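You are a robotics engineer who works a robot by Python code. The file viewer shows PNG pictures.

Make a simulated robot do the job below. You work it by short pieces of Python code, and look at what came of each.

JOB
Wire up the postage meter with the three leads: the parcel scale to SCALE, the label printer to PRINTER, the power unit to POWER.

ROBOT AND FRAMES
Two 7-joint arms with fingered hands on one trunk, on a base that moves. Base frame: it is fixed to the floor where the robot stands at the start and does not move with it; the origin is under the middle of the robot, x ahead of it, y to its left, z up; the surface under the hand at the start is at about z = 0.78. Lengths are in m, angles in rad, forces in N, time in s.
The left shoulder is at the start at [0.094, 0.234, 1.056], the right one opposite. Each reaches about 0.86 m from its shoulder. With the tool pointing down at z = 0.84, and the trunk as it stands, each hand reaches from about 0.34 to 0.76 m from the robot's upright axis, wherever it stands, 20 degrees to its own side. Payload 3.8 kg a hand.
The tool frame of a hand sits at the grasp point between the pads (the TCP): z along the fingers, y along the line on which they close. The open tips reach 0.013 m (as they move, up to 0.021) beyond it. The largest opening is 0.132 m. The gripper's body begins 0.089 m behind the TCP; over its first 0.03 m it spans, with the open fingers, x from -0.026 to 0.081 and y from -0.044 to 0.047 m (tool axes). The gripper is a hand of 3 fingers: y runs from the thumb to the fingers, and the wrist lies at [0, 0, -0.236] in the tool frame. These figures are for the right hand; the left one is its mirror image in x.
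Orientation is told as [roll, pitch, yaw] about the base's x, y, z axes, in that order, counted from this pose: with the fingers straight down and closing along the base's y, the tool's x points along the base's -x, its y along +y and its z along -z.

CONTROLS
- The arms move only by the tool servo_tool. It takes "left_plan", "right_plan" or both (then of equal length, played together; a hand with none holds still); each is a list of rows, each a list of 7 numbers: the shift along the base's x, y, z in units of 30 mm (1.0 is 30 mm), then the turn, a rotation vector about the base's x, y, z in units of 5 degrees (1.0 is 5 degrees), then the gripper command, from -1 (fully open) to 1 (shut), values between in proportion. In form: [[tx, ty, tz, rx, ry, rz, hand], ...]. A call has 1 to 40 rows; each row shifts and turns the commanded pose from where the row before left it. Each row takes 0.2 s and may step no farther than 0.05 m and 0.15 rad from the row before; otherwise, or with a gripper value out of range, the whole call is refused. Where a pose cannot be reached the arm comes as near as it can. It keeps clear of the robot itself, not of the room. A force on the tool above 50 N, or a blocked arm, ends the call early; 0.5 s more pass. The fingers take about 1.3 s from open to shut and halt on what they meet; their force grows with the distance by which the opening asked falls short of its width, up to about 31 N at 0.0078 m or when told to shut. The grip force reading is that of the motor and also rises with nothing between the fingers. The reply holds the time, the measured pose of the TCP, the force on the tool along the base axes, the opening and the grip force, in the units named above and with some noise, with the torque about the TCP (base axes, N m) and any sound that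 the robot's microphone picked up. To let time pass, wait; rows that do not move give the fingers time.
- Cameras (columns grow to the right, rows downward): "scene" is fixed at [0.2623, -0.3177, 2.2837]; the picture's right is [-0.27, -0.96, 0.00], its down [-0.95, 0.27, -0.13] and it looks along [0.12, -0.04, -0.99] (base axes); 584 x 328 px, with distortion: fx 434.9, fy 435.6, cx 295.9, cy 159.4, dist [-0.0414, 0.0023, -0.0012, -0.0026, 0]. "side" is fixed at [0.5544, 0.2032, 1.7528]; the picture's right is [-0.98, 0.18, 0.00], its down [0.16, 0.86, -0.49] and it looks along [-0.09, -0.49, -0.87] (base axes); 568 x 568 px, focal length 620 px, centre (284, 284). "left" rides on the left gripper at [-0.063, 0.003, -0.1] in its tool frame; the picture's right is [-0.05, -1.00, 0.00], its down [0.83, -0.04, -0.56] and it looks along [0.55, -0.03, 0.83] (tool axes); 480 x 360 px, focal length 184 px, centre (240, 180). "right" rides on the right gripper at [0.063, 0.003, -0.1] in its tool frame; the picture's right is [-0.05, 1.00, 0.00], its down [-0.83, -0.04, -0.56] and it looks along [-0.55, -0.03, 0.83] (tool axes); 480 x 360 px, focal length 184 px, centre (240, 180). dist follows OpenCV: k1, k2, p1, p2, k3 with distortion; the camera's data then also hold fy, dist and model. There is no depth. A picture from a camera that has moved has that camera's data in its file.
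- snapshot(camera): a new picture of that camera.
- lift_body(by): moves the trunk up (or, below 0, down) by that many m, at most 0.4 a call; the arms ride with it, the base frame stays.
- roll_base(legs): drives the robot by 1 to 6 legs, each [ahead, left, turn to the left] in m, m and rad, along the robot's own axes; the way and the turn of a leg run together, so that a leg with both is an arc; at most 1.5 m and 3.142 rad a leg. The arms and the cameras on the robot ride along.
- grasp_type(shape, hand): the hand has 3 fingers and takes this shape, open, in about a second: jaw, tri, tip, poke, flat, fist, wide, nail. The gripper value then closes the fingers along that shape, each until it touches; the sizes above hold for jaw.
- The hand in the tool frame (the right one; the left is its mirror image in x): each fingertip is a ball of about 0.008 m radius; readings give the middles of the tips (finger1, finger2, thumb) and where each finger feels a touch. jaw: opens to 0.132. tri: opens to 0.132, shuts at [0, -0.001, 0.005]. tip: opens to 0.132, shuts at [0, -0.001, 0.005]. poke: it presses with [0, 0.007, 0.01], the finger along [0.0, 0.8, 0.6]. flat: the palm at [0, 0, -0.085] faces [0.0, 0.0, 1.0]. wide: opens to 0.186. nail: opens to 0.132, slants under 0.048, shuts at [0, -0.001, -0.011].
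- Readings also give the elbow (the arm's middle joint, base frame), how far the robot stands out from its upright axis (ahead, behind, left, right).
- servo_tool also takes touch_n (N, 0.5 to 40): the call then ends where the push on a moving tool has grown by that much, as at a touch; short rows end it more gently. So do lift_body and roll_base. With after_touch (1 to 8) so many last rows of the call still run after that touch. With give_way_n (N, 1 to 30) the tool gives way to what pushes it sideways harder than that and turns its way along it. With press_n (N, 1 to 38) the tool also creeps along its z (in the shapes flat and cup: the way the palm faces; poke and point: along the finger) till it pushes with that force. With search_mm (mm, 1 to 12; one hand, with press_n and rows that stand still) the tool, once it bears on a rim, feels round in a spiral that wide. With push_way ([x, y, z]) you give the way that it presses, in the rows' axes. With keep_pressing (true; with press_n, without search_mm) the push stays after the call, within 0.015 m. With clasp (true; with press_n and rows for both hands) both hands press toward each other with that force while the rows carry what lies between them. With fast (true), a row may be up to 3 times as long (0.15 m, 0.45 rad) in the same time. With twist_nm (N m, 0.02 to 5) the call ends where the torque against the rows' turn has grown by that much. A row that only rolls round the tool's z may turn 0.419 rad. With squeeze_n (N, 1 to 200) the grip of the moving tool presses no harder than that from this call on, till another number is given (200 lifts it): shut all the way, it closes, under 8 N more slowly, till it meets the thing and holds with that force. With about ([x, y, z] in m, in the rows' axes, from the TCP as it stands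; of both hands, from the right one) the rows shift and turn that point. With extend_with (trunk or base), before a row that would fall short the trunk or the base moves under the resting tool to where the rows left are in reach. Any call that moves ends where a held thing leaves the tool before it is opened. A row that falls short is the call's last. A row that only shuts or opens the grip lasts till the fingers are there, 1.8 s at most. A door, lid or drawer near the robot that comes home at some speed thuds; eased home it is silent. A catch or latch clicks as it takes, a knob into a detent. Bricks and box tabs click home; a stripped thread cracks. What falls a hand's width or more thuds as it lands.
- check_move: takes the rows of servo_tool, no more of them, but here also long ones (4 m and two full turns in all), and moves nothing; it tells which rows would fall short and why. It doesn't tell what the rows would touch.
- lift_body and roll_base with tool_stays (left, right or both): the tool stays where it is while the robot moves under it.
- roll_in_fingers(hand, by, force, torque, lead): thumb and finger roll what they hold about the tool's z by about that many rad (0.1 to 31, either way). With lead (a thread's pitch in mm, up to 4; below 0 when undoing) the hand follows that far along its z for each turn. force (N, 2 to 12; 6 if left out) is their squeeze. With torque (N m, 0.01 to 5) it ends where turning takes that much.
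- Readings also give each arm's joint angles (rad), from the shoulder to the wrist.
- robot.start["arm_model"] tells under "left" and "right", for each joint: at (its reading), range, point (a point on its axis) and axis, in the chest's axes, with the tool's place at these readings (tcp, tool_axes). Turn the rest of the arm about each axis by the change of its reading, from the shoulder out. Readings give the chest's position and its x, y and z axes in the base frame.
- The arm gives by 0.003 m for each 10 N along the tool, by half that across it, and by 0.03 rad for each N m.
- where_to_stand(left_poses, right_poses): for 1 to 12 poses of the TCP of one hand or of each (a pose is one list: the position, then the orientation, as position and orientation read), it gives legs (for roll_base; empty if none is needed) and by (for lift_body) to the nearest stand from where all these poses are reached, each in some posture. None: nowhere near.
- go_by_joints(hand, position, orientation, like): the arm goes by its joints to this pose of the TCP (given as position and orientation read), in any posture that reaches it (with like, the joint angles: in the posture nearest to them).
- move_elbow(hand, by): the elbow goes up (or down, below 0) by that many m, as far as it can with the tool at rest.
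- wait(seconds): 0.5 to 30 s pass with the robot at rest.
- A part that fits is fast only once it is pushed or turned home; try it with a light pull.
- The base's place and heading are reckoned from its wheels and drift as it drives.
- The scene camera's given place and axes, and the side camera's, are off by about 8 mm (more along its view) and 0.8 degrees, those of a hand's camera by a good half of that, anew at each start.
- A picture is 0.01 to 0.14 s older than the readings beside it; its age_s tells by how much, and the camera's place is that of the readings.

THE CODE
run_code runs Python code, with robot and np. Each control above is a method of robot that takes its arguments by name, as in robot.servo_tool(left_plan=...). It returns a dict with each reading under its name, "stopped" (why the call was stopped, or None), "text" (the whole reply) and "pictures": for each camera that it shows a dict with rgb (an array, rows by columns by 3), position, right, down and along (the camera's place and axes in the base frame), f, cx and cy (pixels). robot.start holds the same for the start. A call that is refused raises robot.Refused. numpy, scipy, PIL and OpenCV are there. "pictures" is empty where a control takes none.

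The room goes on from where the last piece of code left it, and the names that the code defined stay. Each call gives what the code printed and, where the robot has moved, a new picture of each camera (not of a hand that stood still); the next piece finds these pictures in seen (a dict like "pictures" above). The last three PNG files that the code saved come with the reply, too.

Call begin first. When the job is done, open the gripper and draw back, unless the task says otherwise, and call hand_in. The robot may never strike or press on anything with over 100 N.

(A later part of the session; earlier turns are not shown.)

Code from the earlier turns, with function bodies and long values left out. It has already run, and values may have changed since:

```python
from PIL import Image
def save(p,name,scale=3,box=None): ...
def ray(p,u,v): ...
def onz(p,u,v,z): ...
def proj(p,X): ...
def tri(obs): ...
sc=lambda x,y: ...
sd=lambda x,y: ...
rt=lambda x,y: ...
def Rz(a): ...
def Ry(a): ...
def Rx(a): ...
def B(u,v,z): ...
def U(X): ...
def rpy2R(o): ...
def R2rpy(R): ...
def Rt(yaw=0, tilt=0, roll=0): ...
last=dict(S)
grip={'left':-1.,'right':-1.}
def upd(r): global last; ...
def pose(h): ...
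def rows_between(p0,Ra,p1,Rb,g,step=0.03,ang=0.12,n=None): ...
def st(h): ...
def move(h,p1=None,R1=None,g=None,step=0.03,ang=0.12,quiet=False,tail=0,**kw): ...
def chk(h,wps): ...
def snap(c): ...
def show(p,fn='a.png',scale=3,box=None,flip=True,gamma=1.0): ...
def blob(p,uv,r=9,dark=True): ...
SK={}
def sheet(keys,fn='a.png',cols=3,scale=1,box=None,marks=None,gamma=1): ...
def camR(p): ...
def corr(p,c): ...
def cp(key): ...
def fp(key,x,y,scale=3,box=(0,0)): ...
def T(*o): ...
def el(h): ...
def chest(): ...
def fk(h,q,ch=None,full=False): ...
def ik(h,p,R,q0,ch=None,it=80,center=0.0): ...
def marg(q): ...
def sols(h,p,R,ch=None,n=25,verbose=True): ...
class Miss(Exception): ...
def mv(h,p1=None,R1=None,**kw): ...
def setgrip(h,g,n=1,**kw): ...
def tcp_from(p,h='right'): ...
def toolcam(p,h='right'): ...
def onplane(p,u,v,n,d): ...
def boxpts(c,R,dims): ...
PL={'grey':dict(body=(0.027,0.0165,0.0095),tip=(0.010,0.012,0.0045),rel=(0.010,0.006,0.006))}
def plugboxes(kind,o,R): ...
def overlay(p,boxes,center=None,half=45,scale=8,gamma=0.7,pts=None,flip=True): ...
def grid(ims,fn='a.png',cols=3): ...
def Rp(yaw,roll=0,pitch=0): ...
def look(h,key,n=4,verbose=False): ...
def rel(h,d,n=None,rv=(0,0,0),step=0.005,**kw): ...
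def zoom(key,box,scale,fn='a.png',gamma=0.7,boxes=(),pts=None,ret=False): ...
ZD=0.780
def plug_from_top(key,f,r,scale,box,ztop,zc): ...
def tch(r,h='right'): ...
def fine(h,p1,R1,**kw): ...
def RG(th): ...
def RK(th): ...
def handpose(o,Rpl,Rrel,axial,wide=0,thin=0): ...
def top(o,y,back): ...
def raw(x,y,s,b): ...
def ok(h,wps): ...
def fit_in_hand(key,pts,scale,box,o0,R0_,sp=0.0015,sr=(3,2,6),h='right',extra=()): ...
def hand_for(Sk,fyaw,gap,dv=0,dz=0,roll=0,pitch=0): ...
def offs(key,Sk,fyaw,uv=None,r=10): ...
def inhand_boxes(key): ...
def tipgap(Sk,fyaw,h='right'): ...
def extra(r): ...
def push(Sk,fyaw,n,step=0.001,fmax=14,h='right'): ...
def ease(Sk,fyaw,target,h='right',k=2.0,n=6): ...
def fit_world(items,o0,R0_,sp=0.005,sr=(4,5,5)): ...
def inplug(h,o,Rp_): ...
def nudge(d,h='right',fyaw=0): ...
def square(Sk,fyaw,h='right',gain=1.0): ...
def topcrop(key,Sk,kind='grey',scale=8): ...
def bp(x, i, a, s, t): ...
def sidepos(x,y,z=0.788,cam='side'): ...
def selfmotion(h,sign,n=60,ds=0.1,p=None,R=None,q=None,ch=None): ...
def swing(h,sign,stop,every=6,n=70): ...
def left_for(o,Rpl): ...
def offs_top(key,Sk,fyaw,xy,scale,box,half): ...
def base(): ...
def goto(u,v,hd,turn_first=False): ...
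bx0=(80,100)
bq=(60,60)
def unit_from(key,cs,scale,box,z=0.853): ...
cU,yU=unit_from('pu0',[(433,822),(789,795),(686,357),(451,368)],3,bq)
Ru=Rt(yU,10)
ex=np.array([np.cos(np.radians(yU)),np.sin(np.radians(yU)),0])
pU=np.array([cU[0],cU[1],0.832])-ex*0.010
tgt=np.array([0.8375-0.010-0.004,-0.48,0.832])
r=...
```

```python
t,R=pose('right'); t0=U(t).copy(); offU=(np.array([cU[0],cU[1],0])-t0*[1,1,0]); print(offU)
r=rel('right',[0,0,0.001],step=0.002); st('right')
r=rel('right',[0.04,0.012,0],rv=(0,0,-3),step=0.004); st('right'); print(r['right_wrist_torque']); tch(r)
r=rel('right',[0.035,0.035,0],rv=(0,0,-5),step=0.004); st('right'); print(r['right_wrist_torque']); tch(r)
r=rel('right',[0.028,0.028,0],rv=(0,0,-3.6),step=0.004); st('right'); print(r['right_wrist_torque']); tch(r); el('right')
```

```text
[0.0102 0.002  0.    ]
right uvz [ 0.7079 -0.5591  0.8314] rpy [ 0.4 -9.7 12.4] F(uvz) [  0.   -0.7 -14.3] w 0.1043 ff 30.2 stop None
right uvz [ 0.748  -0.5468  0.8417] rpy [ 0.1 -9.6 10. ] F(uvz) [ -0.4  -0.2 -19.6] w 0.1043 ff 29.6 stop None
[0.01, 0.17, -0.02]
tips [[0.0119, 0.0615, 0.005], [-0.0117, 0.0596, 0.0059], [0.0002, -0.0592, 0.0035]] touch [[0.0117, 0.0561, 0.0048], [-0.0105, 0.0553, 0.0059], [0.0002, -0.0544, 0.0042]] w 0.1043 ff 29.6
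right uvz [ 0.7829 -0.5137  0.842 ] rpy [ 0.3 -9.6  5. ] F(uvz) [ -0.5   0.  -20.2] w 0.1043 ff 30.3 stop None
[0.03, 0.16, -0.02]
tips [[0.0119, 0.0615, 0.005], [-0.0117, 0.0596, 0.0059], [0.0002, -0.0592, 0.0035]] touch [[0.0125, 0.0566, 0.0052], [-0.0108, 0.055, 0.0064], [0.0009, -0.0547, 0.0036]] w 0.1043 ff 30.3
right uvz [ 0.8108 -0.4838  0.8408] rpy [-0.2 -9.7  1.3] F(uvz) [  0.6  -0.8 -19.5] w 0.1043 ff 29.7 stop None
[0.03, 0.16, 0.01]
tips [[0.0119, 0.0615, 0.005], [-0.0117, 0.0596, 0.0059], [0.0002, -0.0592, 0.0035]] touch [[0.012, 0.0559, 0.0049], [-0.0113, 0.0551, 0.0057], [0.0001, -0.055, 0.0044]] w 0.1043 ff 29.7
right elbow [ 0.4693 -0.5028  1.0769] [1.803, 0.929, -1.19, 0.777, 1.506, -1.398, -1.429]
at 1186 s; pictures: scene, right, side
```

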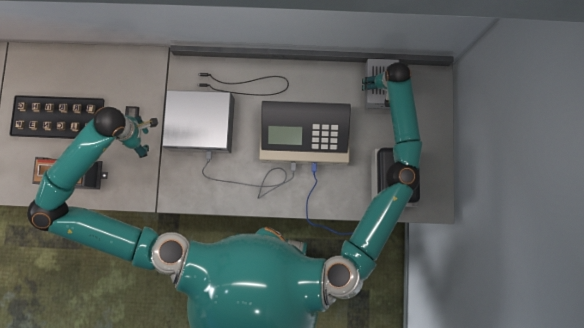

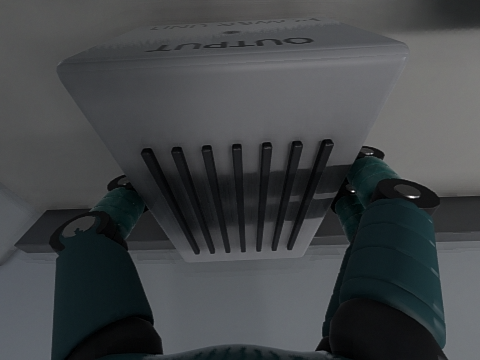

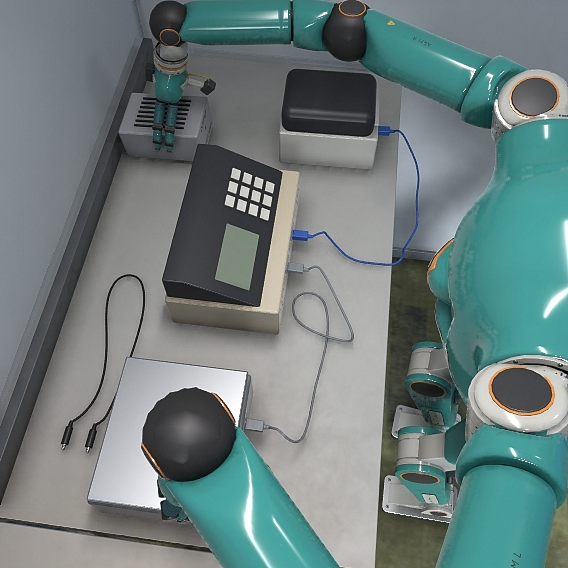

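```python
r=rel('right',[0.010,0,0],step=0.002,touch_n=3); st('right')
for i in range(14):
    r=rel('right',[0,0,-0.0015],step=0.0015); r=upd(robot.wait(seconds=0.5)); extra(r); st('right')
    if r['right_ft_force'][2]>-1.0: break
r=setgrip('right',-0.62,2); r=setgrip('right',-0.95,3); tch(r); extra(r)
t,R=pose('right'); TU=(t.copy(),R.copy())
r=rel('right',[-0.01,0,0.06],step=0.008,touch_n=3); st('right')
look('right','pu2',2)
zoom('pu2',(0,0,480,360),2,'a.png',gamma=0.6)
```

```text
right uvz [ 0.8217 -0.4847  0.8408] rpy [-0.2 -9.7  1.3] F(uvz) [ -0.1   0.1 -20. ] w 0.1043 ff 30.1 stop None
right uvz [ 0.8214 -0.4851  0.8391] rpy [-0.2 -9.7  1.3] F(uvz) [ -0.5  -0.8 -19.8] w 0.1043 ff 29.7 stop None
right uvz [ 0.8202 -0.486   0.8386] rpy [-0.2 -9.7  1.3] F(uvz) [ -0.8  -0.4 -20.1] w 0.1042 ff 30.3 stop None
right uvz [ 0.821  -0.4851  0.8365] rpy [-0.1 -9.8  1.3] F(uvz) [  0.3  -1.  -18.1] w 0.1043 ff 30.1 stop None
right uvz [ 0.8207 -0.485   0.8361] rpy [-0.1 -9.9  1.3] F(uvz) [ -1.2  -0.5 -18.2] w 0.1042 ff 30.4 stop None
right uvz [ 0.8205 -0.4845  0.8351] rpy [ 0.1 -9.9  1.4] F(uvz) [ -2.1  -0.8 -16.4] w 0.1042 ff 30.3 stop None
right uvz [ 0.8221 -0.4853  0.8343] rpy [  0.1 -10.    1.3] F(uvz) [ -1.7  -0.6 -15.9] w 0.1042 ff 30.5 stop None
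right uvz [ 0.8222 -0.4838  0.8329] rpy [  0.1 -10.3   1.2] F(uvz) [ -1.1  -1.7 -16.1] w 0.1042 ff 30.0 stop None
right uvz [ 0.8219 -0.4835  0.8324] rpy [  0.1 -10.3   1.3] F(uvz) [ -2.5  -2.9 -12.8] w 0.1042 ff 30.4 stop None
right uvz [ 0.8226 -0.484   0.8313] rpy [  0.3 -10.4   1.2] F(uvz) [ -1.1  -3.6 -10.7] w 0.1042 ff 29.8 stop None
right uvz [ 0.8226 -0.4843  0.8309] rpy [  0.5 -10.5   1.1] F(uvz) [ -2.1  -2.2 -10.7] w 0.1042 ff 29.8 stop None
right uvz [ 0.8226 -0.4843  0.8308] rpy [  0.5 -10.5   1.1] F(uvz) [-1.7 -3.9 -7.9] w 0.1042 ff 29.7 stop None
right uvz [ 0.8222 -0.4857  0.8324] rpy [  0.5 -10.6   1. ] F(uvz) [-2.4 -4.3 -5.1] w 0.1042 ff 30.3 stop None
right uvz [ 0.8222 -0.4857  0.8324] rpy [  0.5 -10.6   1. ] F(uvz) [-2.3 -3.  -4.1] w 0.1042 ff 30.1 stop None
right uvz [ 0.8223 -0.4857  0.8323] rpy [  0.5 -10.7   1. ] F(uvz) [-3.1 -4.3 -2.4] w 0.1042 ff 30.0 stop None
tips [[0.0123, 0.0726, 0.006], [-0.0125, 0.0723, 0.0062], [-0.0008, -0.0733, 0.0038]] touch None w 0.1299 ff 0.1
right uvz [ 0.8107 -0.4835  0.8808] rpy [  0.1 -10.1   1.2] F(uvz) [-0.2  0.6 -0.7] w 0.1299 ff 0.0 stop None
at 1208 s; pictures: scene, right, side, a.png
```

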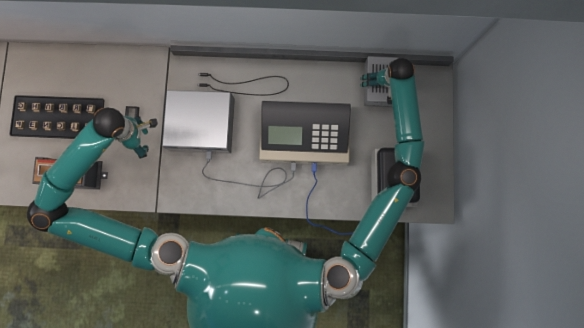

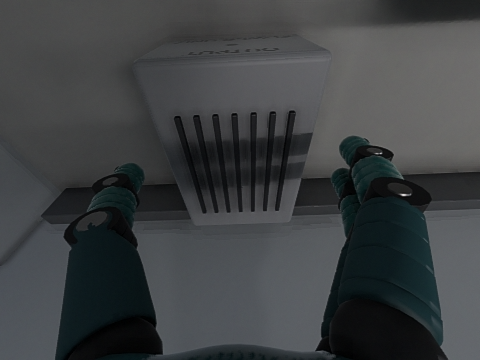

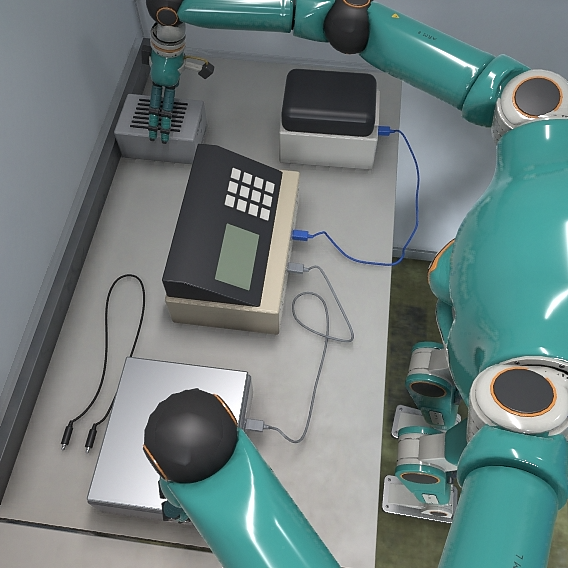

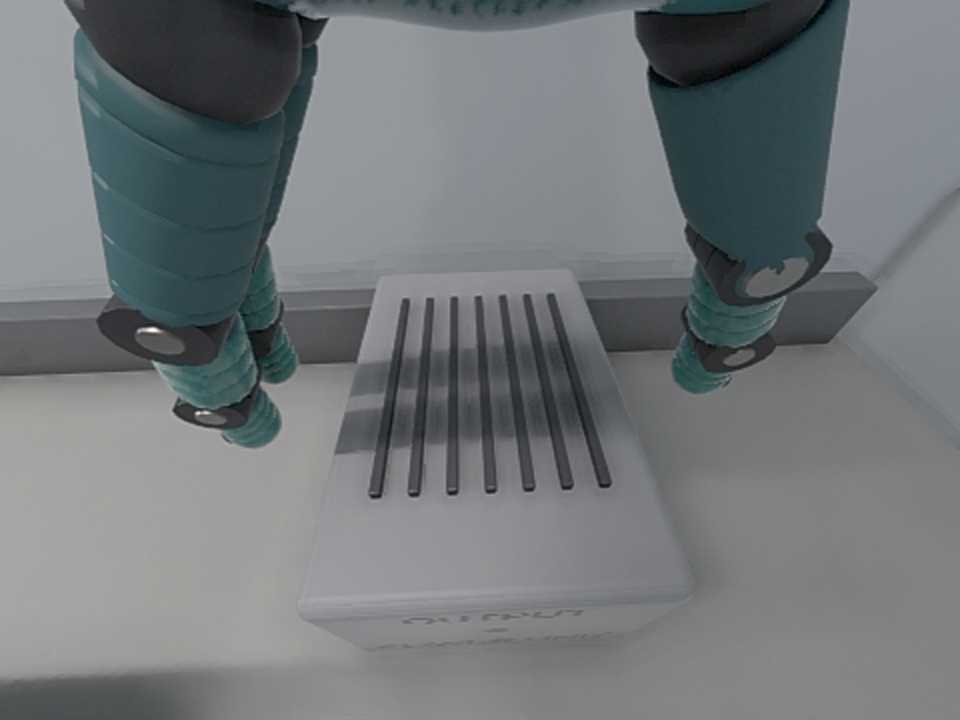

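```python
mv('right',B(0.79,-0.484,0.92),Rt(1,14),step=0.012,touch_n=4)
grip['right']=0.4
mv('right',B(0.715,-0.484,0.92),Rt(1,10),step=0.015,touch_n=4)
mv('right',B(0.705,-0.484,0.84),Rt(1,10),step=0.012,touch_n=3)
look('right','o0',3)
mv('right',B(0.71,-0.52,0.86),Rt(8,10),step=0.012,touch_n=3)
look('right','o1',3); el('right')
ims=[zoom(k,(130,70,350,250),4,ret=True,gamma=0.55) for k in ('o0','o1')]
Image.fromarray(np.hstack(ims)).save('a.png')
```

```text
right uvz [ 0.7884 -0.4839  0.9218] rpy [ -0.2 -13.9   1.2] F(uvz) [-0.3  0.3  0.3] w 0.1299 ff 0.1 stop None
right uvz [ 0.7161 -0.4856  0.9179] rpy [ -0.1 -10.1   0.9] F(uvz) [ 0.1  0.6 -0.4] w 0.0388 ff 0.0 stop None
right uvz [ 0.7045 -0.4826  0.8402] rpy [ -0.1 -10.    1. ] F(uvz) [-0.6  0.3 -1. ] w 0.0388 ff 0.1 stop None
right uvz [ 0.7111 -0.5215  0.8595] rpy [ 0.2 -9.8  8.2] F(uvz) [ 0.6 -0.3  0. ] w 0.0388 ff 0.1 stop None
right elbow [ 0.3834 -0.6043  1.0953] [1.648, 1.333, -1.114, 1.381, 1.578, -1.396, -1.358]
at 1223 s; pictures: scene, right, side, a.png
```

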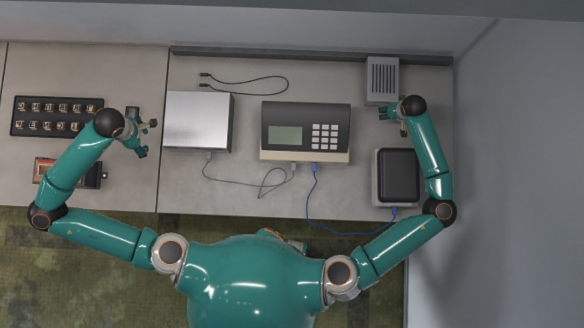

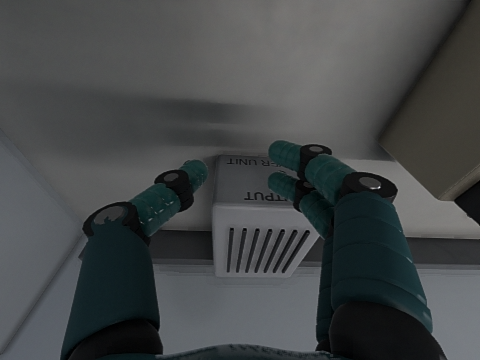

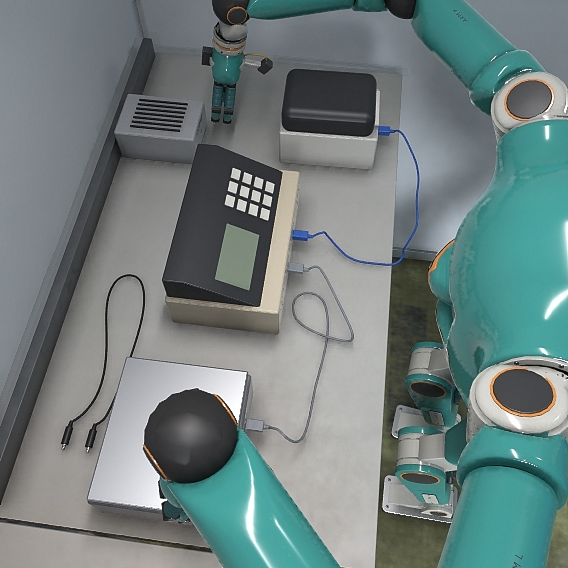

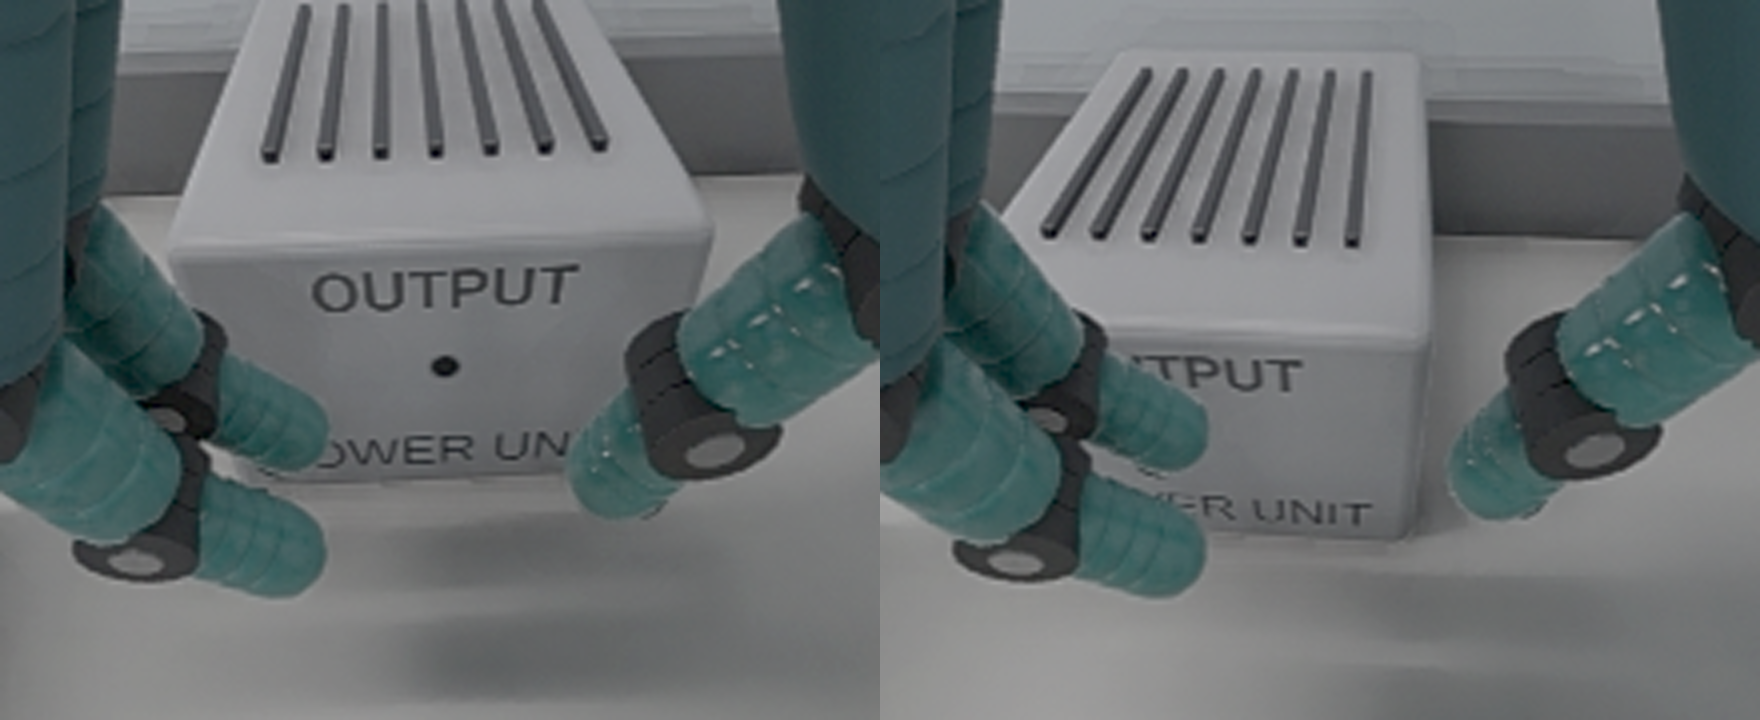

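```python
p=cp('o0'); b_=blob(p,raw(445,366,4,(130,70)),7); SO=onz(p,b_[0],b_[1],0.822); print('OUT',U(SO)); SK['OUT']=SO
mv('right',B(0.70,-0.49,1.02),Rt(5,5),step=0.02,touch_n=4)
mv('right',B(0.58,-0.28,1.05),Rt(30,0),step=0.03)
s=snap('side')
print('toes',[U(onz(s,*q,0.03)) for q in ((385,478),(384,510),(393,408),(392,436))])
print('leg hb5',U(onz(*fp('hb5',68,422,5,(200,160)),0.0)))
ims=[zoom(k,(0,0,480,360),2,ret=True,gamma=0.5) for k in ('hb5','n0')]
Image.fromarray(np.hstack(ims)).save('a.png')
```

```text
OUT [ 0.749  -0.4839  0.822 ]
right uvz [ 0.6985 -0.4899  1.0208] rpy [-0.1 -5.1  5.1] F(uvz) [-0.1 -0.   0.1] w 0.0388 ff 0.0 stop None
right uvz [ 0.5817 -0.2786  1.0492] rpy [-0.2  0.1 29.9] F(uvz) [-0.2 -0.1 -0.8] w 0.0388 ff 0.0 stop None
toes [array([ 0.2422, -0.0418,  0.03  ]), array([0.2405, 0.0414, 0.03  ]), array([ 0.2298, -0.2414,  0.03  ]), array([ 0.2288, -0.1597,  0.03  ])]
leg hb5 [0.3905 0.2118 0.    ]
at 1232 s; pictures: scene, right, side, a.png
```

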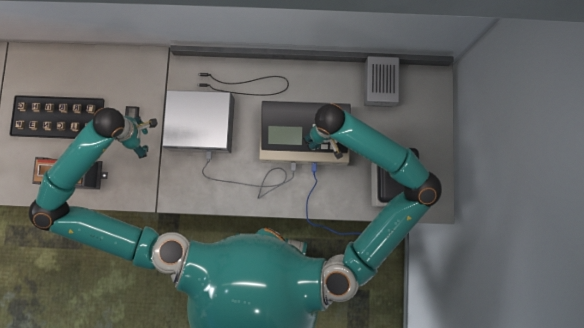

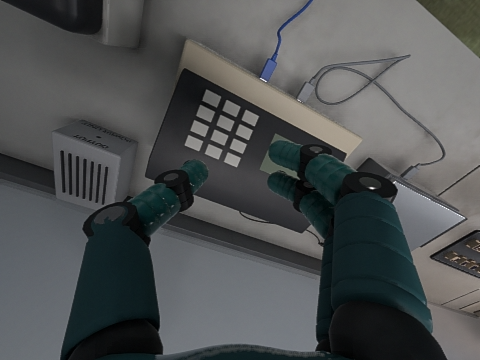

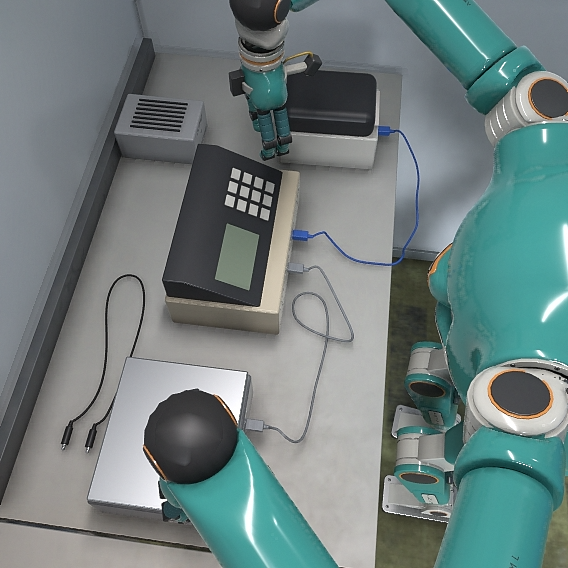

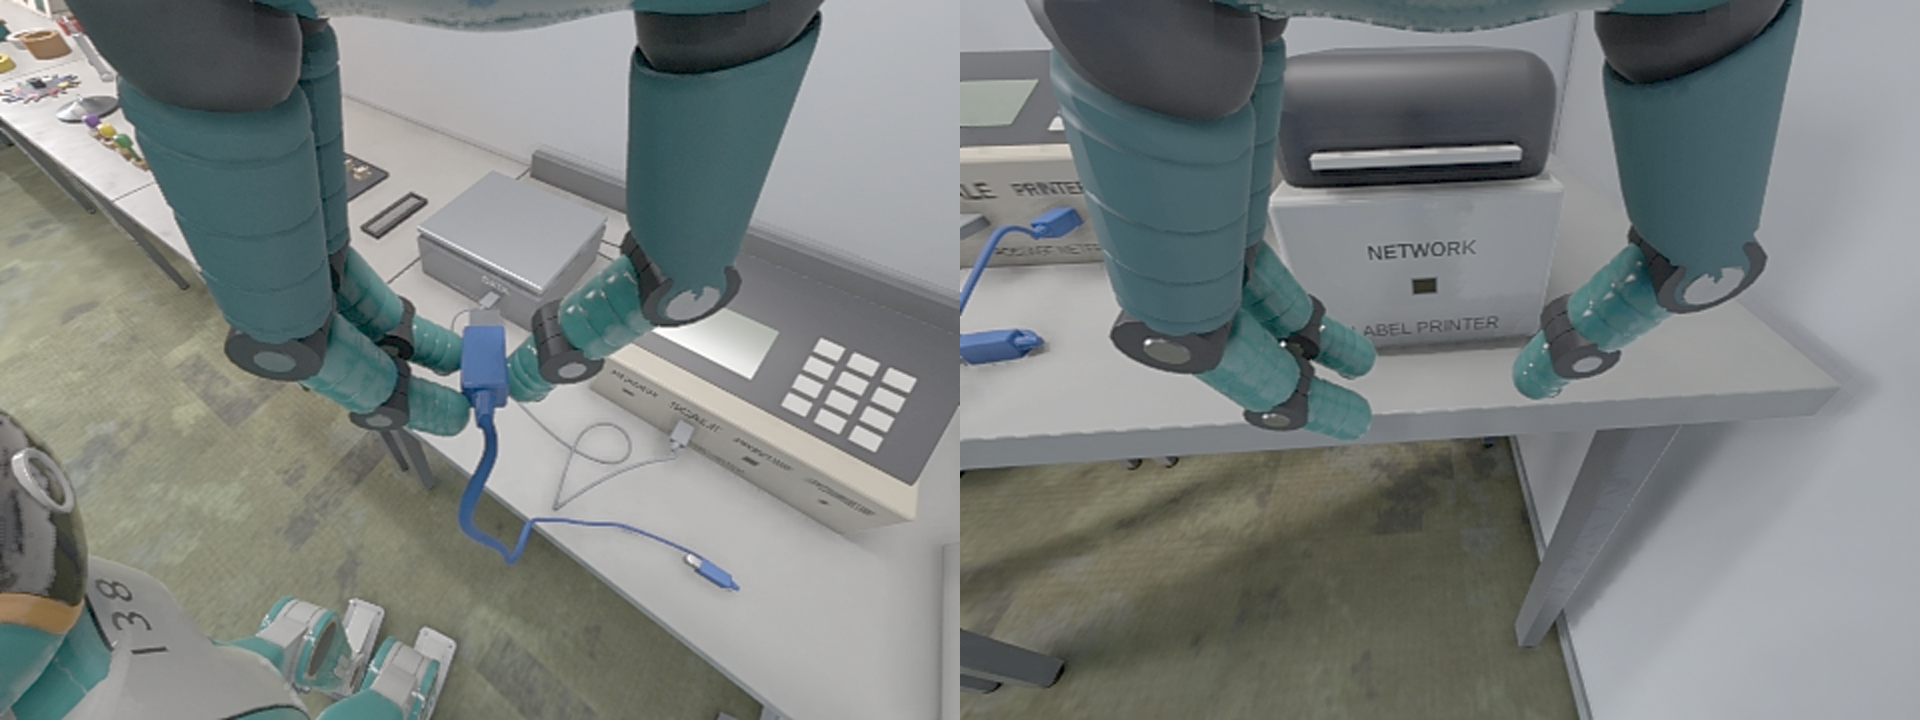

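```python
P2=base()
goto(0.135,0.12,15)
for uu,ro in ((0.838,0),(0.80,0)):
    print(ok('right',[(B(0.70,0.10,1.02),Rt(80,0,-5)),(B(uu-0.02,0.13,0.95),Rt(92,0,-9)),(B(uu,0.14,0.87),Rt(92,0,-3)),(B(uu,0.14,0.794),Rt(92,3,ro))]))
```

```text
>> ['stops so far: 1', "stopped in leg 1: the robot was blocked (the scanner: something stands in the base's way); the commanded pose is now the measured one"]
base [ 0.132  0.07  -4.689] stopped in leg 1: the robot was blocked (the scanner: something stands in the base's way); the commanded pose is now the measured one [0.516, 0.28, 0.609, 0.466]
right uvz [ 0.5876 -0.1142  1.0481] rpy [ 0.1  0.1 29.9] F(uvz) [-0.6  0.1  1.2] w 0.0388 ff 0.0 stop stopped in leg 1: the robot was blocked (the scanner: something stands in the base's way); the commanded pose is now the measured one
left uvz [0.5551 0.4142 1.0396] rpy [  0.2   0.3 -69.6] F(uvz) [ 0.4 -0.3 -0.5] w 0.0295 ff 0.1 stop stopped in leg 1: the robot was blocked (the scanner: something stands in the base's way); the commanded pose is now the measured one
right elbow [ 0.4413 -0.3597  1.1984] [2.239, 1.14, -1.178, 1.772, 1.965, -1.827, -0.965]
left elbow [0.3342 0.5859 1.1772] [1.824, 1.866, -0.876, 1.977, -1.131, 1.869, -2.026]
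right hand would fall short: row 7, 8, 9, 10, 11, 12 (row 7: the arm is stretched; short by 0.014 m and 0.017 rad; no clear posture reaches the last pose from here; it does with the base 0.2 m ahead and 0.0 to the left; with extend_with the robot looks for a place from which the rows are in reach)
right hand would fall short: row 8, 9, 10, 11, 12 (row 8: the arm is stretched; short by 0.009 m and 0.017 rad; no clear posture reaches the last pose from here; it does with the base 0.071 m ahead and 0.071 to the left; it does with the tool turned by [-0.14, -0.506, -0.035] rad about the base axes; with extend_with the robot looks for a place from which the rows are in reach)
at 1238 s; pictures: scene, right, left, side
```

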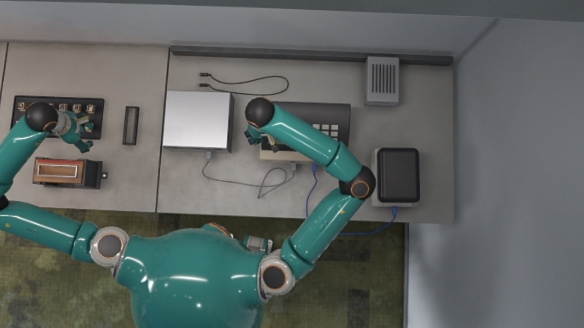

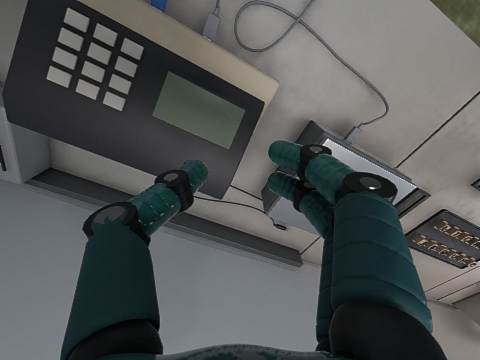

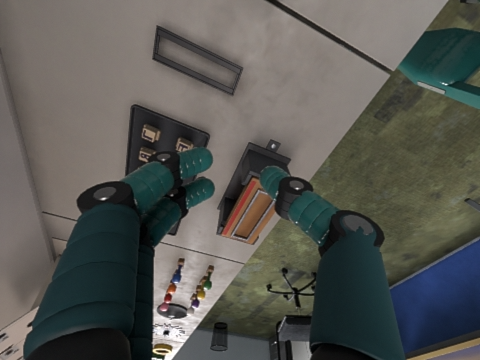

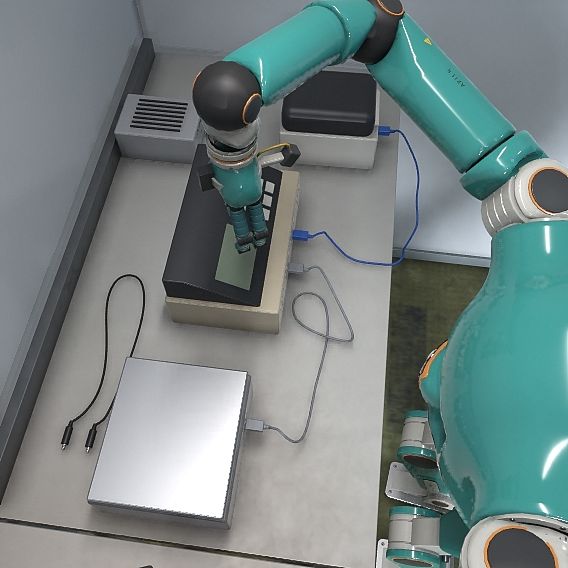

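```python
goto(0.128,0.052,26)
for uu,ro in ((0.838,0),(0.80,0)):
    print(ok('right',[(B(0.70,0.10,1.02),Rt(80,0,-5)),(B(uu-0.02,0.13,0.95),Rt(92,0,-9)),(B(uu,0.14,0.87),Rt(92,0,-3)),(B(uu,0.14,0.794),Rt(92,3,ro))]))
```

```text
>> ['stops so far: 1']
base [ 0.129  0.046 24.704] None [0.516, 0.28, 0.609, 0.466]
right uvz [0.6126 0.1147 1.0482] rpy [-0.1  0.1 59.3] F(uvz) [ 0.1 -0.2  0.1] w 0.0388 ff 0.0 stop None
left uvz [0.325  0.5602 1.0383] rpy [  0.2   0.2 -40.4] F(uvz) [ 0.3 -0.6 -0.6] w 0.0295 ff 0.0 stop None
right elbow [ 0.6053 -0.1708  1.1968] [2.239, 1.14, -1.178, 1.772, 1.965, -1.829, -0.965]
left elbow [0.0481 0.6031 1.1773] [1.824, 1.866, -0.876, 1.977, -1.131, 1.869, -2.028]
every row is in reach
every row is in reach
at 1241 s; pictures: scene, right, left, side
```

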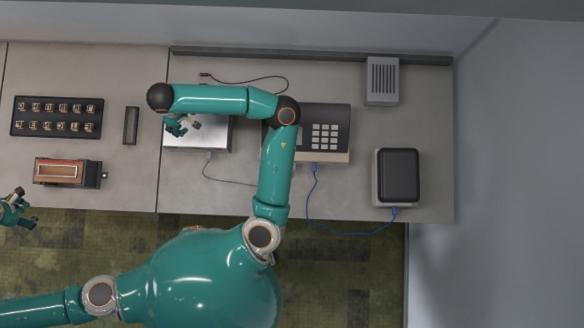

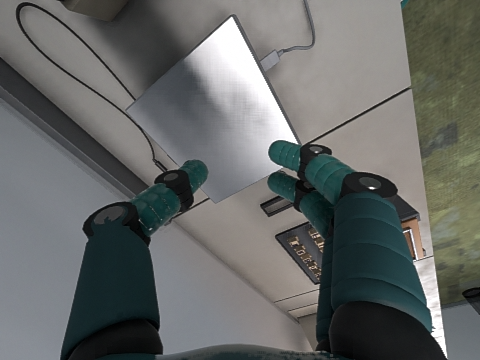

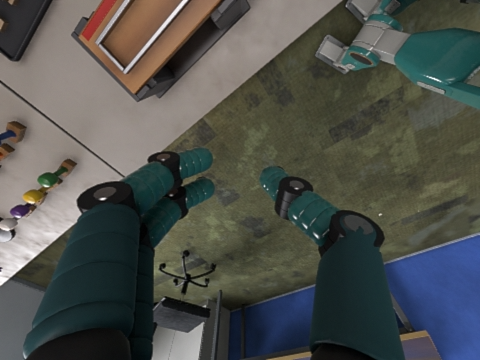

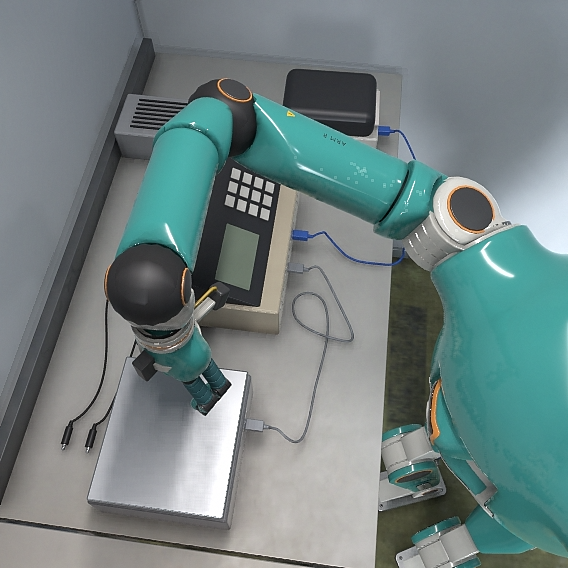

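```python
grip['right']=0.55
mv('right',B(0.70,0.11,1.02),Rt(80,0,-5),step=0.025)
mv('right',B(0.81,0.135,0.96),Rt(92,0,-8),step=0.02,touch_n=4)
mv('right',B(0.828,0.14,0.905),Rt(92,0,-3),step=0.012,touch_n=3); el('right')
look('right','k30',3)
zoom('k30',(80,100,400,360),3,'a.png',gamma=0.6)
```

```text
right uvz [0.7003 0.1094 1.0177] rpy [-5.   0.3 80.2] F(uvz) [0.  0.9 1.4] w 0.0291 ff 0.1 stop None
right uvz [0.8104 0.1367 0.9622] rpy [-8.1 -0.2 91.6] F(uvz) [-0.5 -0.3  0.5] w 0.029 ff 0.1 stop None
right uvz [0.827  0.1388 0.9074] rpy [-3.  -0.1 92.2] F(uvz) [-1.   0.4 -0.6] w 0.029 ff 0.0 stop None
right elbow [ 0.6275 -0.0904  1.1103] [1.998, 0.86, -1.271, 0.967, 1.581, -1.627, -2.197]
at 1252 s; pictures: scene, right, side, a.png
```

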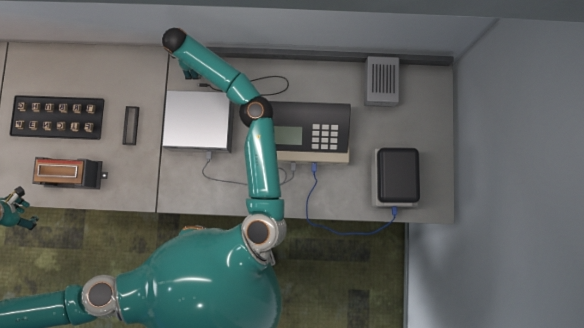

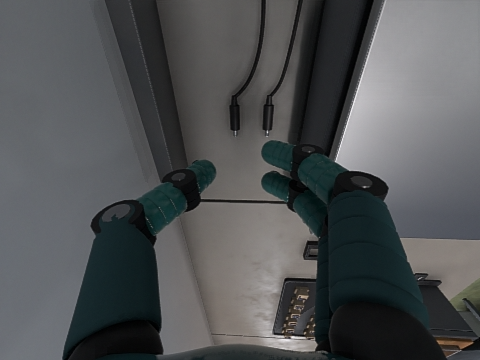

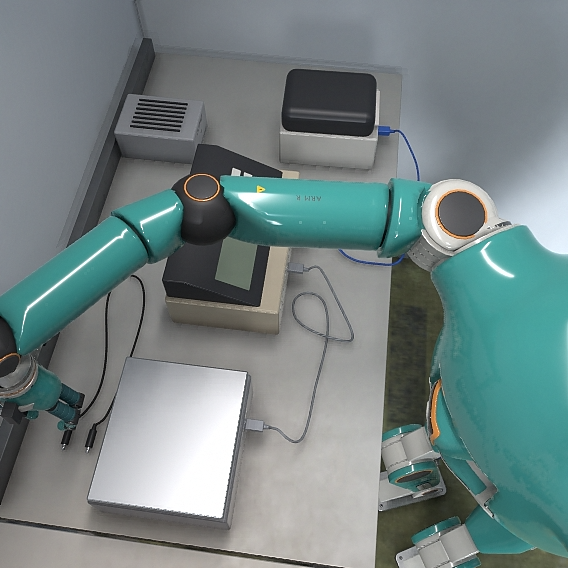

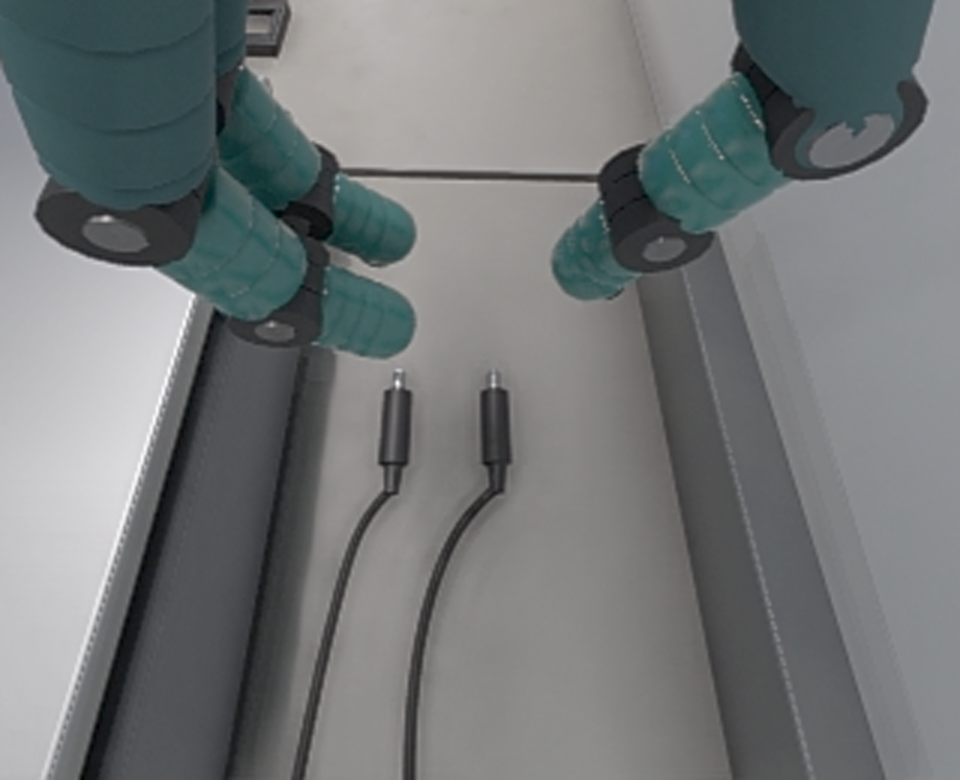

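```python
oK1,yK1=plug_from_top('k30',(494,392),(496,464),3,bx0,ZD+0.007,ZD+0.0055)
oK2,yK2=plug_from_top('k30',(398,392),(394,464),3,bx0,ZD+0.007,ZD+0.0055)
print('scale top edge',[U(onz(*fp('k30',*q,3,bx0),0.872)) for q in ((62,779),(205,305))])
print('rail foot',[U(onz(*fp('k30',*q,3,bx0),ZD)) for q in ((731,779),(638,290))])
PL['black']={'body':(0.0285,0.011,0.011),'tip':(0.009,0.0055,0.0055),'rel':(0.010,0.006,0.006)}
pk_,Rk_=handpose(oK1,Rp(yK1,180),RK(3),-0.020,0,-0.005); print(U(pk_))
grip['right']=0.65
mv('right',pk_+[0,0,0.035],Rk_,step=0.01,touch_n=3); el('right')
look('right','k31',4)
zoom('k31',(180,160,300,280),8,'a.png',gamma=0.5,boxes=plugboxes('black',oK1,Rp(yK1)))
```

```text
front [0.8374 0.1489 0.787 ] rear [0.8375 0.1212 0.787 ] len 0.0278 yaw 90.2
front [0.7985 0.1487 0.787 ] rear [0.799  0.1212 0.787 ] len 0.0275 yaw 91.0
scale top edge [array([0.7534, 0.0515, 0.872 ]), array([0.7538, 0.1439, 0.872 ])]
rail foot [array([0.9076, 0.0315, 0.78  ]), array([0.9079, 0.201 , 0.78  ])]
[0.8374 0.1287 0.7955]
right uvz [0.8373 0.1292 0.8282] rpy [ 0.1 -3.  90.2] F(uvz) [-0.2 -0.5 -0.5] w 0.0236 ff 0.0 stop None
right elbow [ 0.6274 -0.0973  1.0721] [1.876, 0.841, -1.285, 0.89, 1.618, -1.496, -2.253]
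at 1258 s; pictures: scene, right, side, a.png
```

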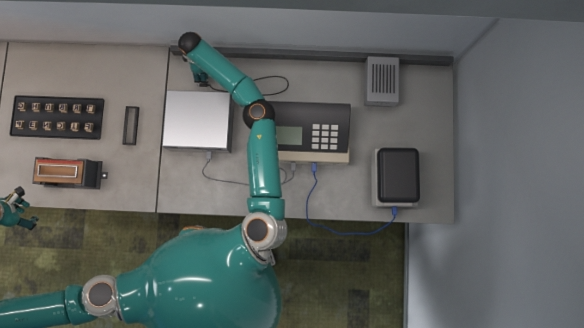

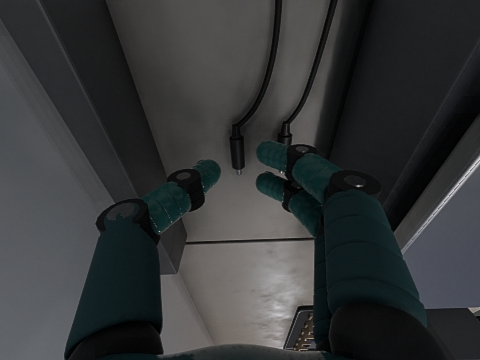

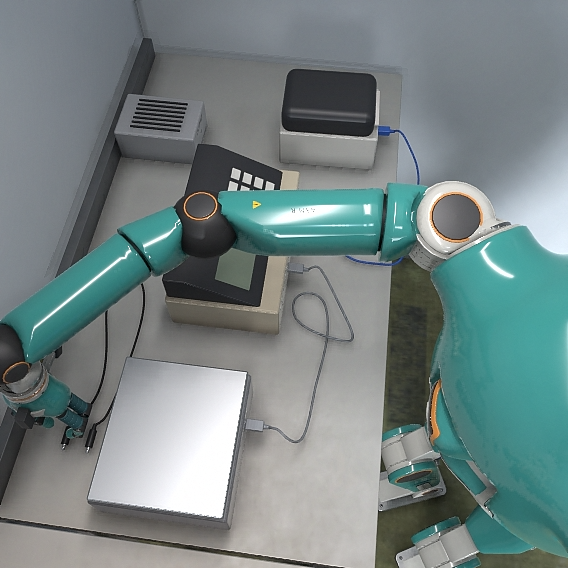

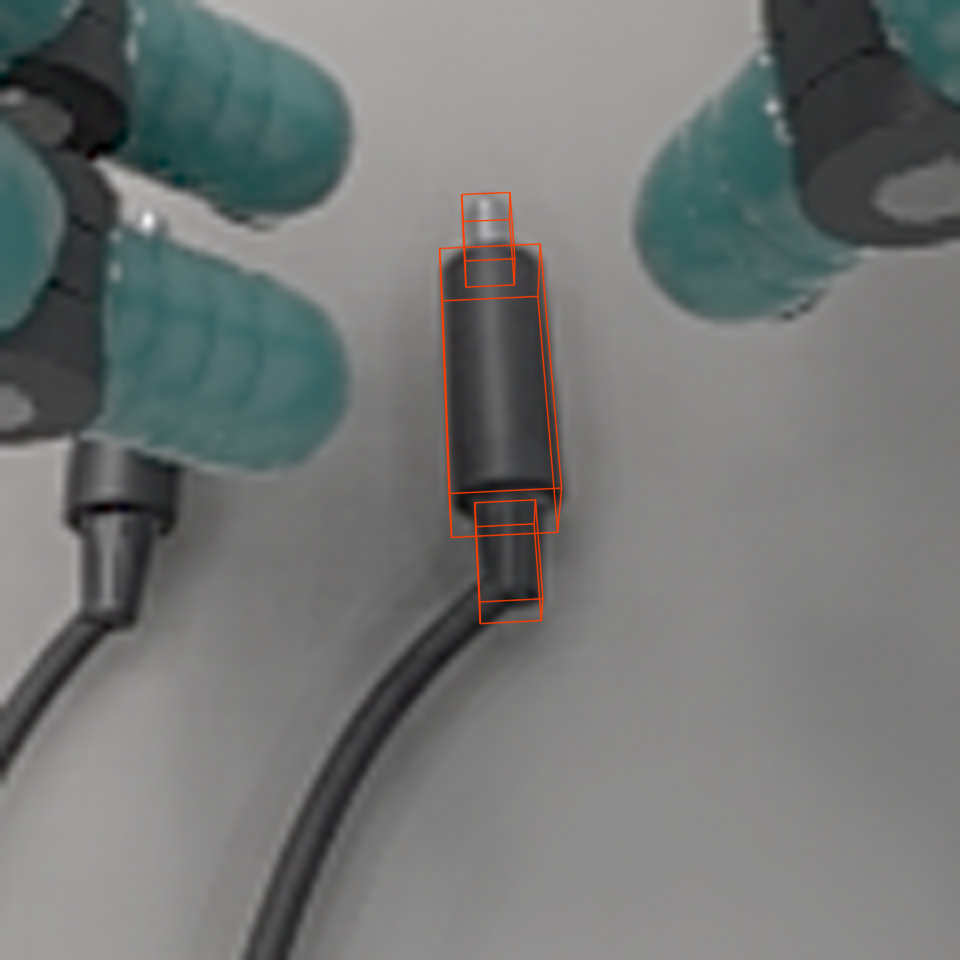

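```python
PL['black']['body']=(0.0272,0.011,0.011)
oK1,yK1=plug_from_top('k31',(490,270),(506,500),8,(180,160),ZD+0.0062,ZD+0.0055)
pk_,Rk_=handpose(oK1,Rp(yK1,180),RK(1),-0.0175,0,-0.004); print(U(pk_))
grip['right']=0.70
mv('right',pk_+[0,0,0.012],Rk_,step=0.006,touch_n=3)
r=move('right',pk_+[0,0,-0.002],Rk_,step=0.002,touch_n=2.5); tch(r)
r=setgrip('right',1.0,3,squeeze_n=6); st('right'); tch(r)
look('right','k32',3); tch(last)
print(inplug('right',oK1,Rp(yK1,180)))
zoom('k32',(180,130,300,250),8,'a.png',gamma=0.5,boxes=plugboxes('black',oK1,Rp(yK1)))
```

```text
front [0.8374 0.1489 0.7862] rear [0.8376 0.1216 0.7862] len 0.0273 yaw 90.5
[0.8375 0.1313 0.7945]
right uvz [0.8371 0.1297 0.8056] rpy [ 0.1 -1.4 90.7] F(uvz) [-0.3 -0.3  0.1] w 0.0199 ff 0.1 stop None
right uvz [0.8387 0.1318 0.7947] rpy [ 0.  -1.  90.7] F(uvz) [-0.2  0.8  1.6] w 0.02 ff 0.1 stop None
tips [[0.0113, 0.0184, 0.0051], [-0.0127, 0.0164, 0.0052], [0.0005, -0.0188, 0.0036]] touch [[0.0154, 0.0162, 0.0145], None, [0.0047, -0.0211, 0.0141]] w 0.02 ff 0.1
right uvz [0.8386 0.1314 0.795 ] rpy [ 0.1 -1.  90.7] F(uvz) [-0.2 -0.9  3.3] w 0.007 ff 4.9 stop None
tips [[0.0126, 0.0114, 0.0048], [-0.0118, 0.0094, 0.0053], [-0.0003, -0.0135, 0.0037]] touch [[0.013, 0.008, 0.0117], [-0.011, 0.004, 0.0073], [-0.0003, -0.0067, 0.0071]] w 0.007 ff 4.9
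tips [[0.0126, 0.0114, 0.0048], [-0.0118, 0.0094, 0.0053], [-0.0005, -0.0126, 0.0042]] touch [[0.0089, 0.0061, 0.0071], [-0.0108, 0.0043, 0.007], [-0.0005, -0.0073, 0.0067]] w 0.0072 ff 6.0
[array([-29.4, -10.8,  -3.9]), array([-5. , -8.9, -3.8]), array([-16.2,  13.2,  -4.7])]
at 1264 s; pictures: scene, right, side, a.png
```

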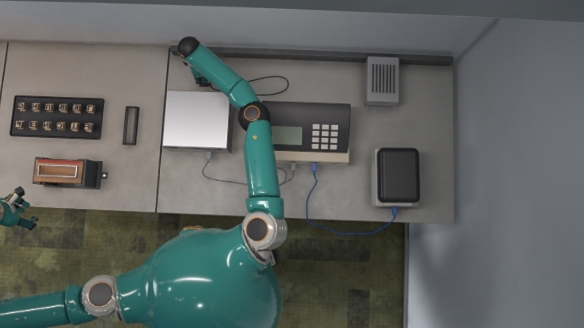

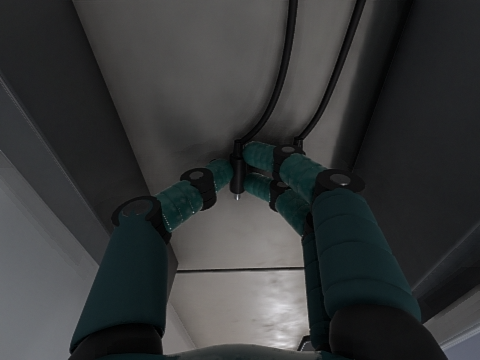

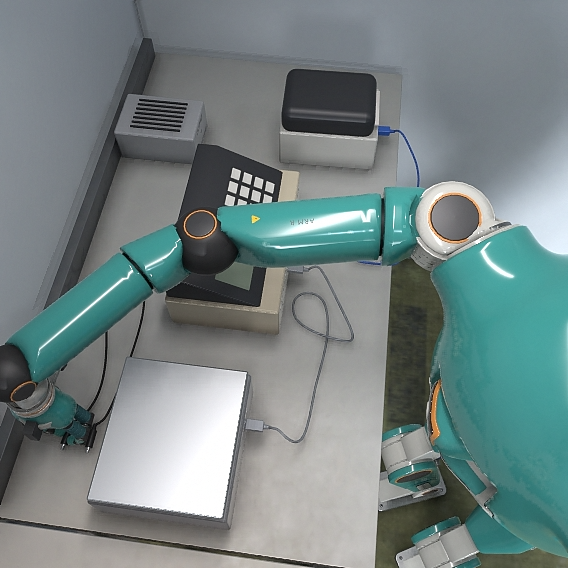

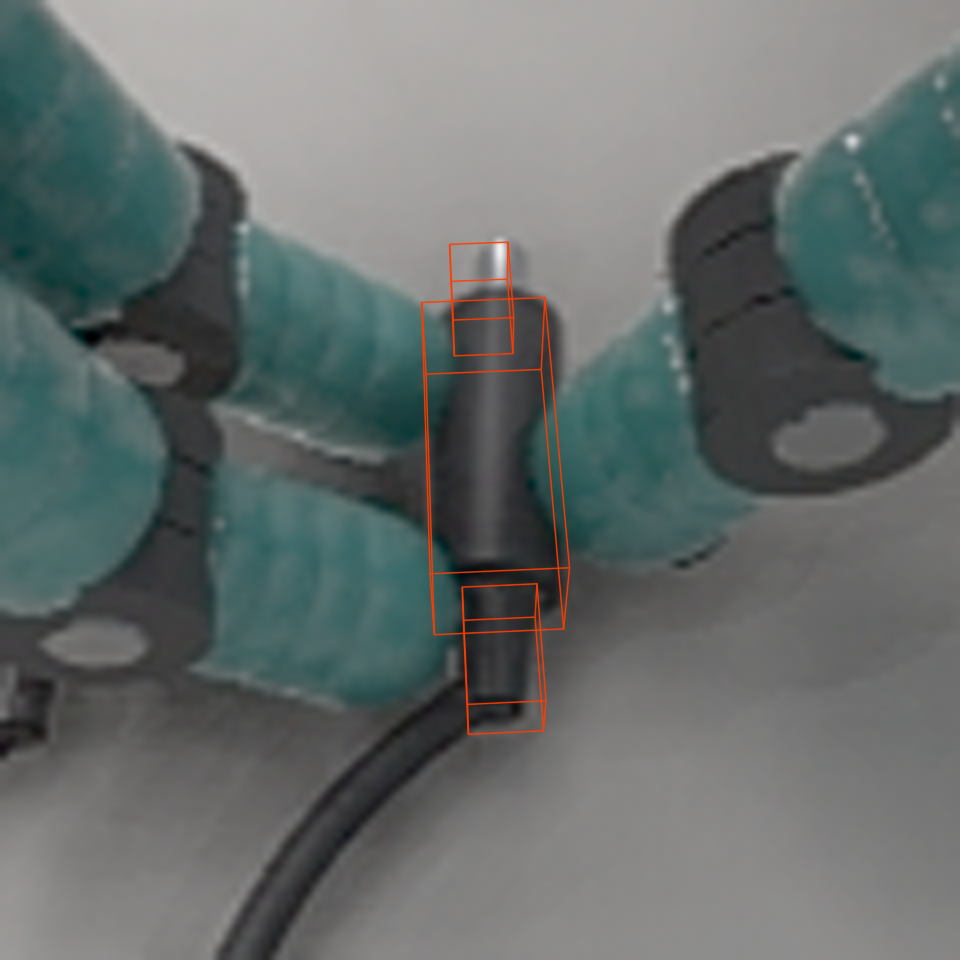

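```python
r=rel('right',[0,0,0.005],step=0.0025); tch(r)
look('right','k33',2)
r=rel('right',[-0.006,0.055,0],step=0.006); st('right'); tch(r)
for i in range(3):
    r=upd(robot.wait(seconds=8)); tch(r)
look('right','k34',2)
ims=[zoom(k,(200,145,280,235),9,ret=True,gamma=0.5) for k in ('k33','k34')]
Image.fromarray(np.hstack(ims)).save('a.png')
```

```text
tips [[0.0126, 0.0114, 0.0048], [-0.0118, 0.0094, 0.0053], [-0.0004, -0.0131, 0.0034]] touch [[0.0075, 0.006, 0.0067], [-0.0114, 0.004, 0.0074], [-0.0011, -0.0065, 0.0071]] w 0.0066 ff 4.2
right uvz [0.8329 0.1856 0.7978] rpy [-0.5 -0.9 90.5] F(uvz) [-0.  -1.2 -0.2] w 0.006 ff 4.0 stop None
tips [[0.0126, 0.0114, 0.0048], [-0.0118, 0.0097, 0.0059], [-0.0004, -0.0131, 0.0034]] touch [[0.0076, 0.006, 0.0074], [-0.0109, 0.0047, 0.0072], [-0.0007, -0.0065, 0.0063]] w 0.006 ff 4.0
tips [[0.0126, 0.0114, 0.0048], [-0.0118, 0.0097, 0.0059], [-0.0004, -0.0131, 0.0034]] touch [[0.0078, 0.0062, 0.0069], [-0.0109, 0.0039, 0.0069], [-0.0011, -0.0062, 0.0067]] w 0.0063 ff 4.2
tips [[0.0126, 0.0114, 0.0048], [-0.0118, 0.0097, 0.0059], [-0.0006, -0.0121, 0.0036]] touch [[0.0083, 0.0055, 0.0069], [-0.0116, 0.0033, 0.0064], [-0.0006, -0.006, 0.007]] w 0.0061 ff 4.2
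tips [[0.0126, 0.0114, 0.0048], [-0.0118, 0.0097, 0.0059], [-0.0006, -0.0121, 0.0036]] touch [[0.0083, 0.0059, 0.0071], [-0.0121, 0.0042, 0.0061], [-0.0009, -0.0057, 0.0064]] w 0.0061 ff 4.7
at 1293 s; pictures: scene, right, side, a.png
```

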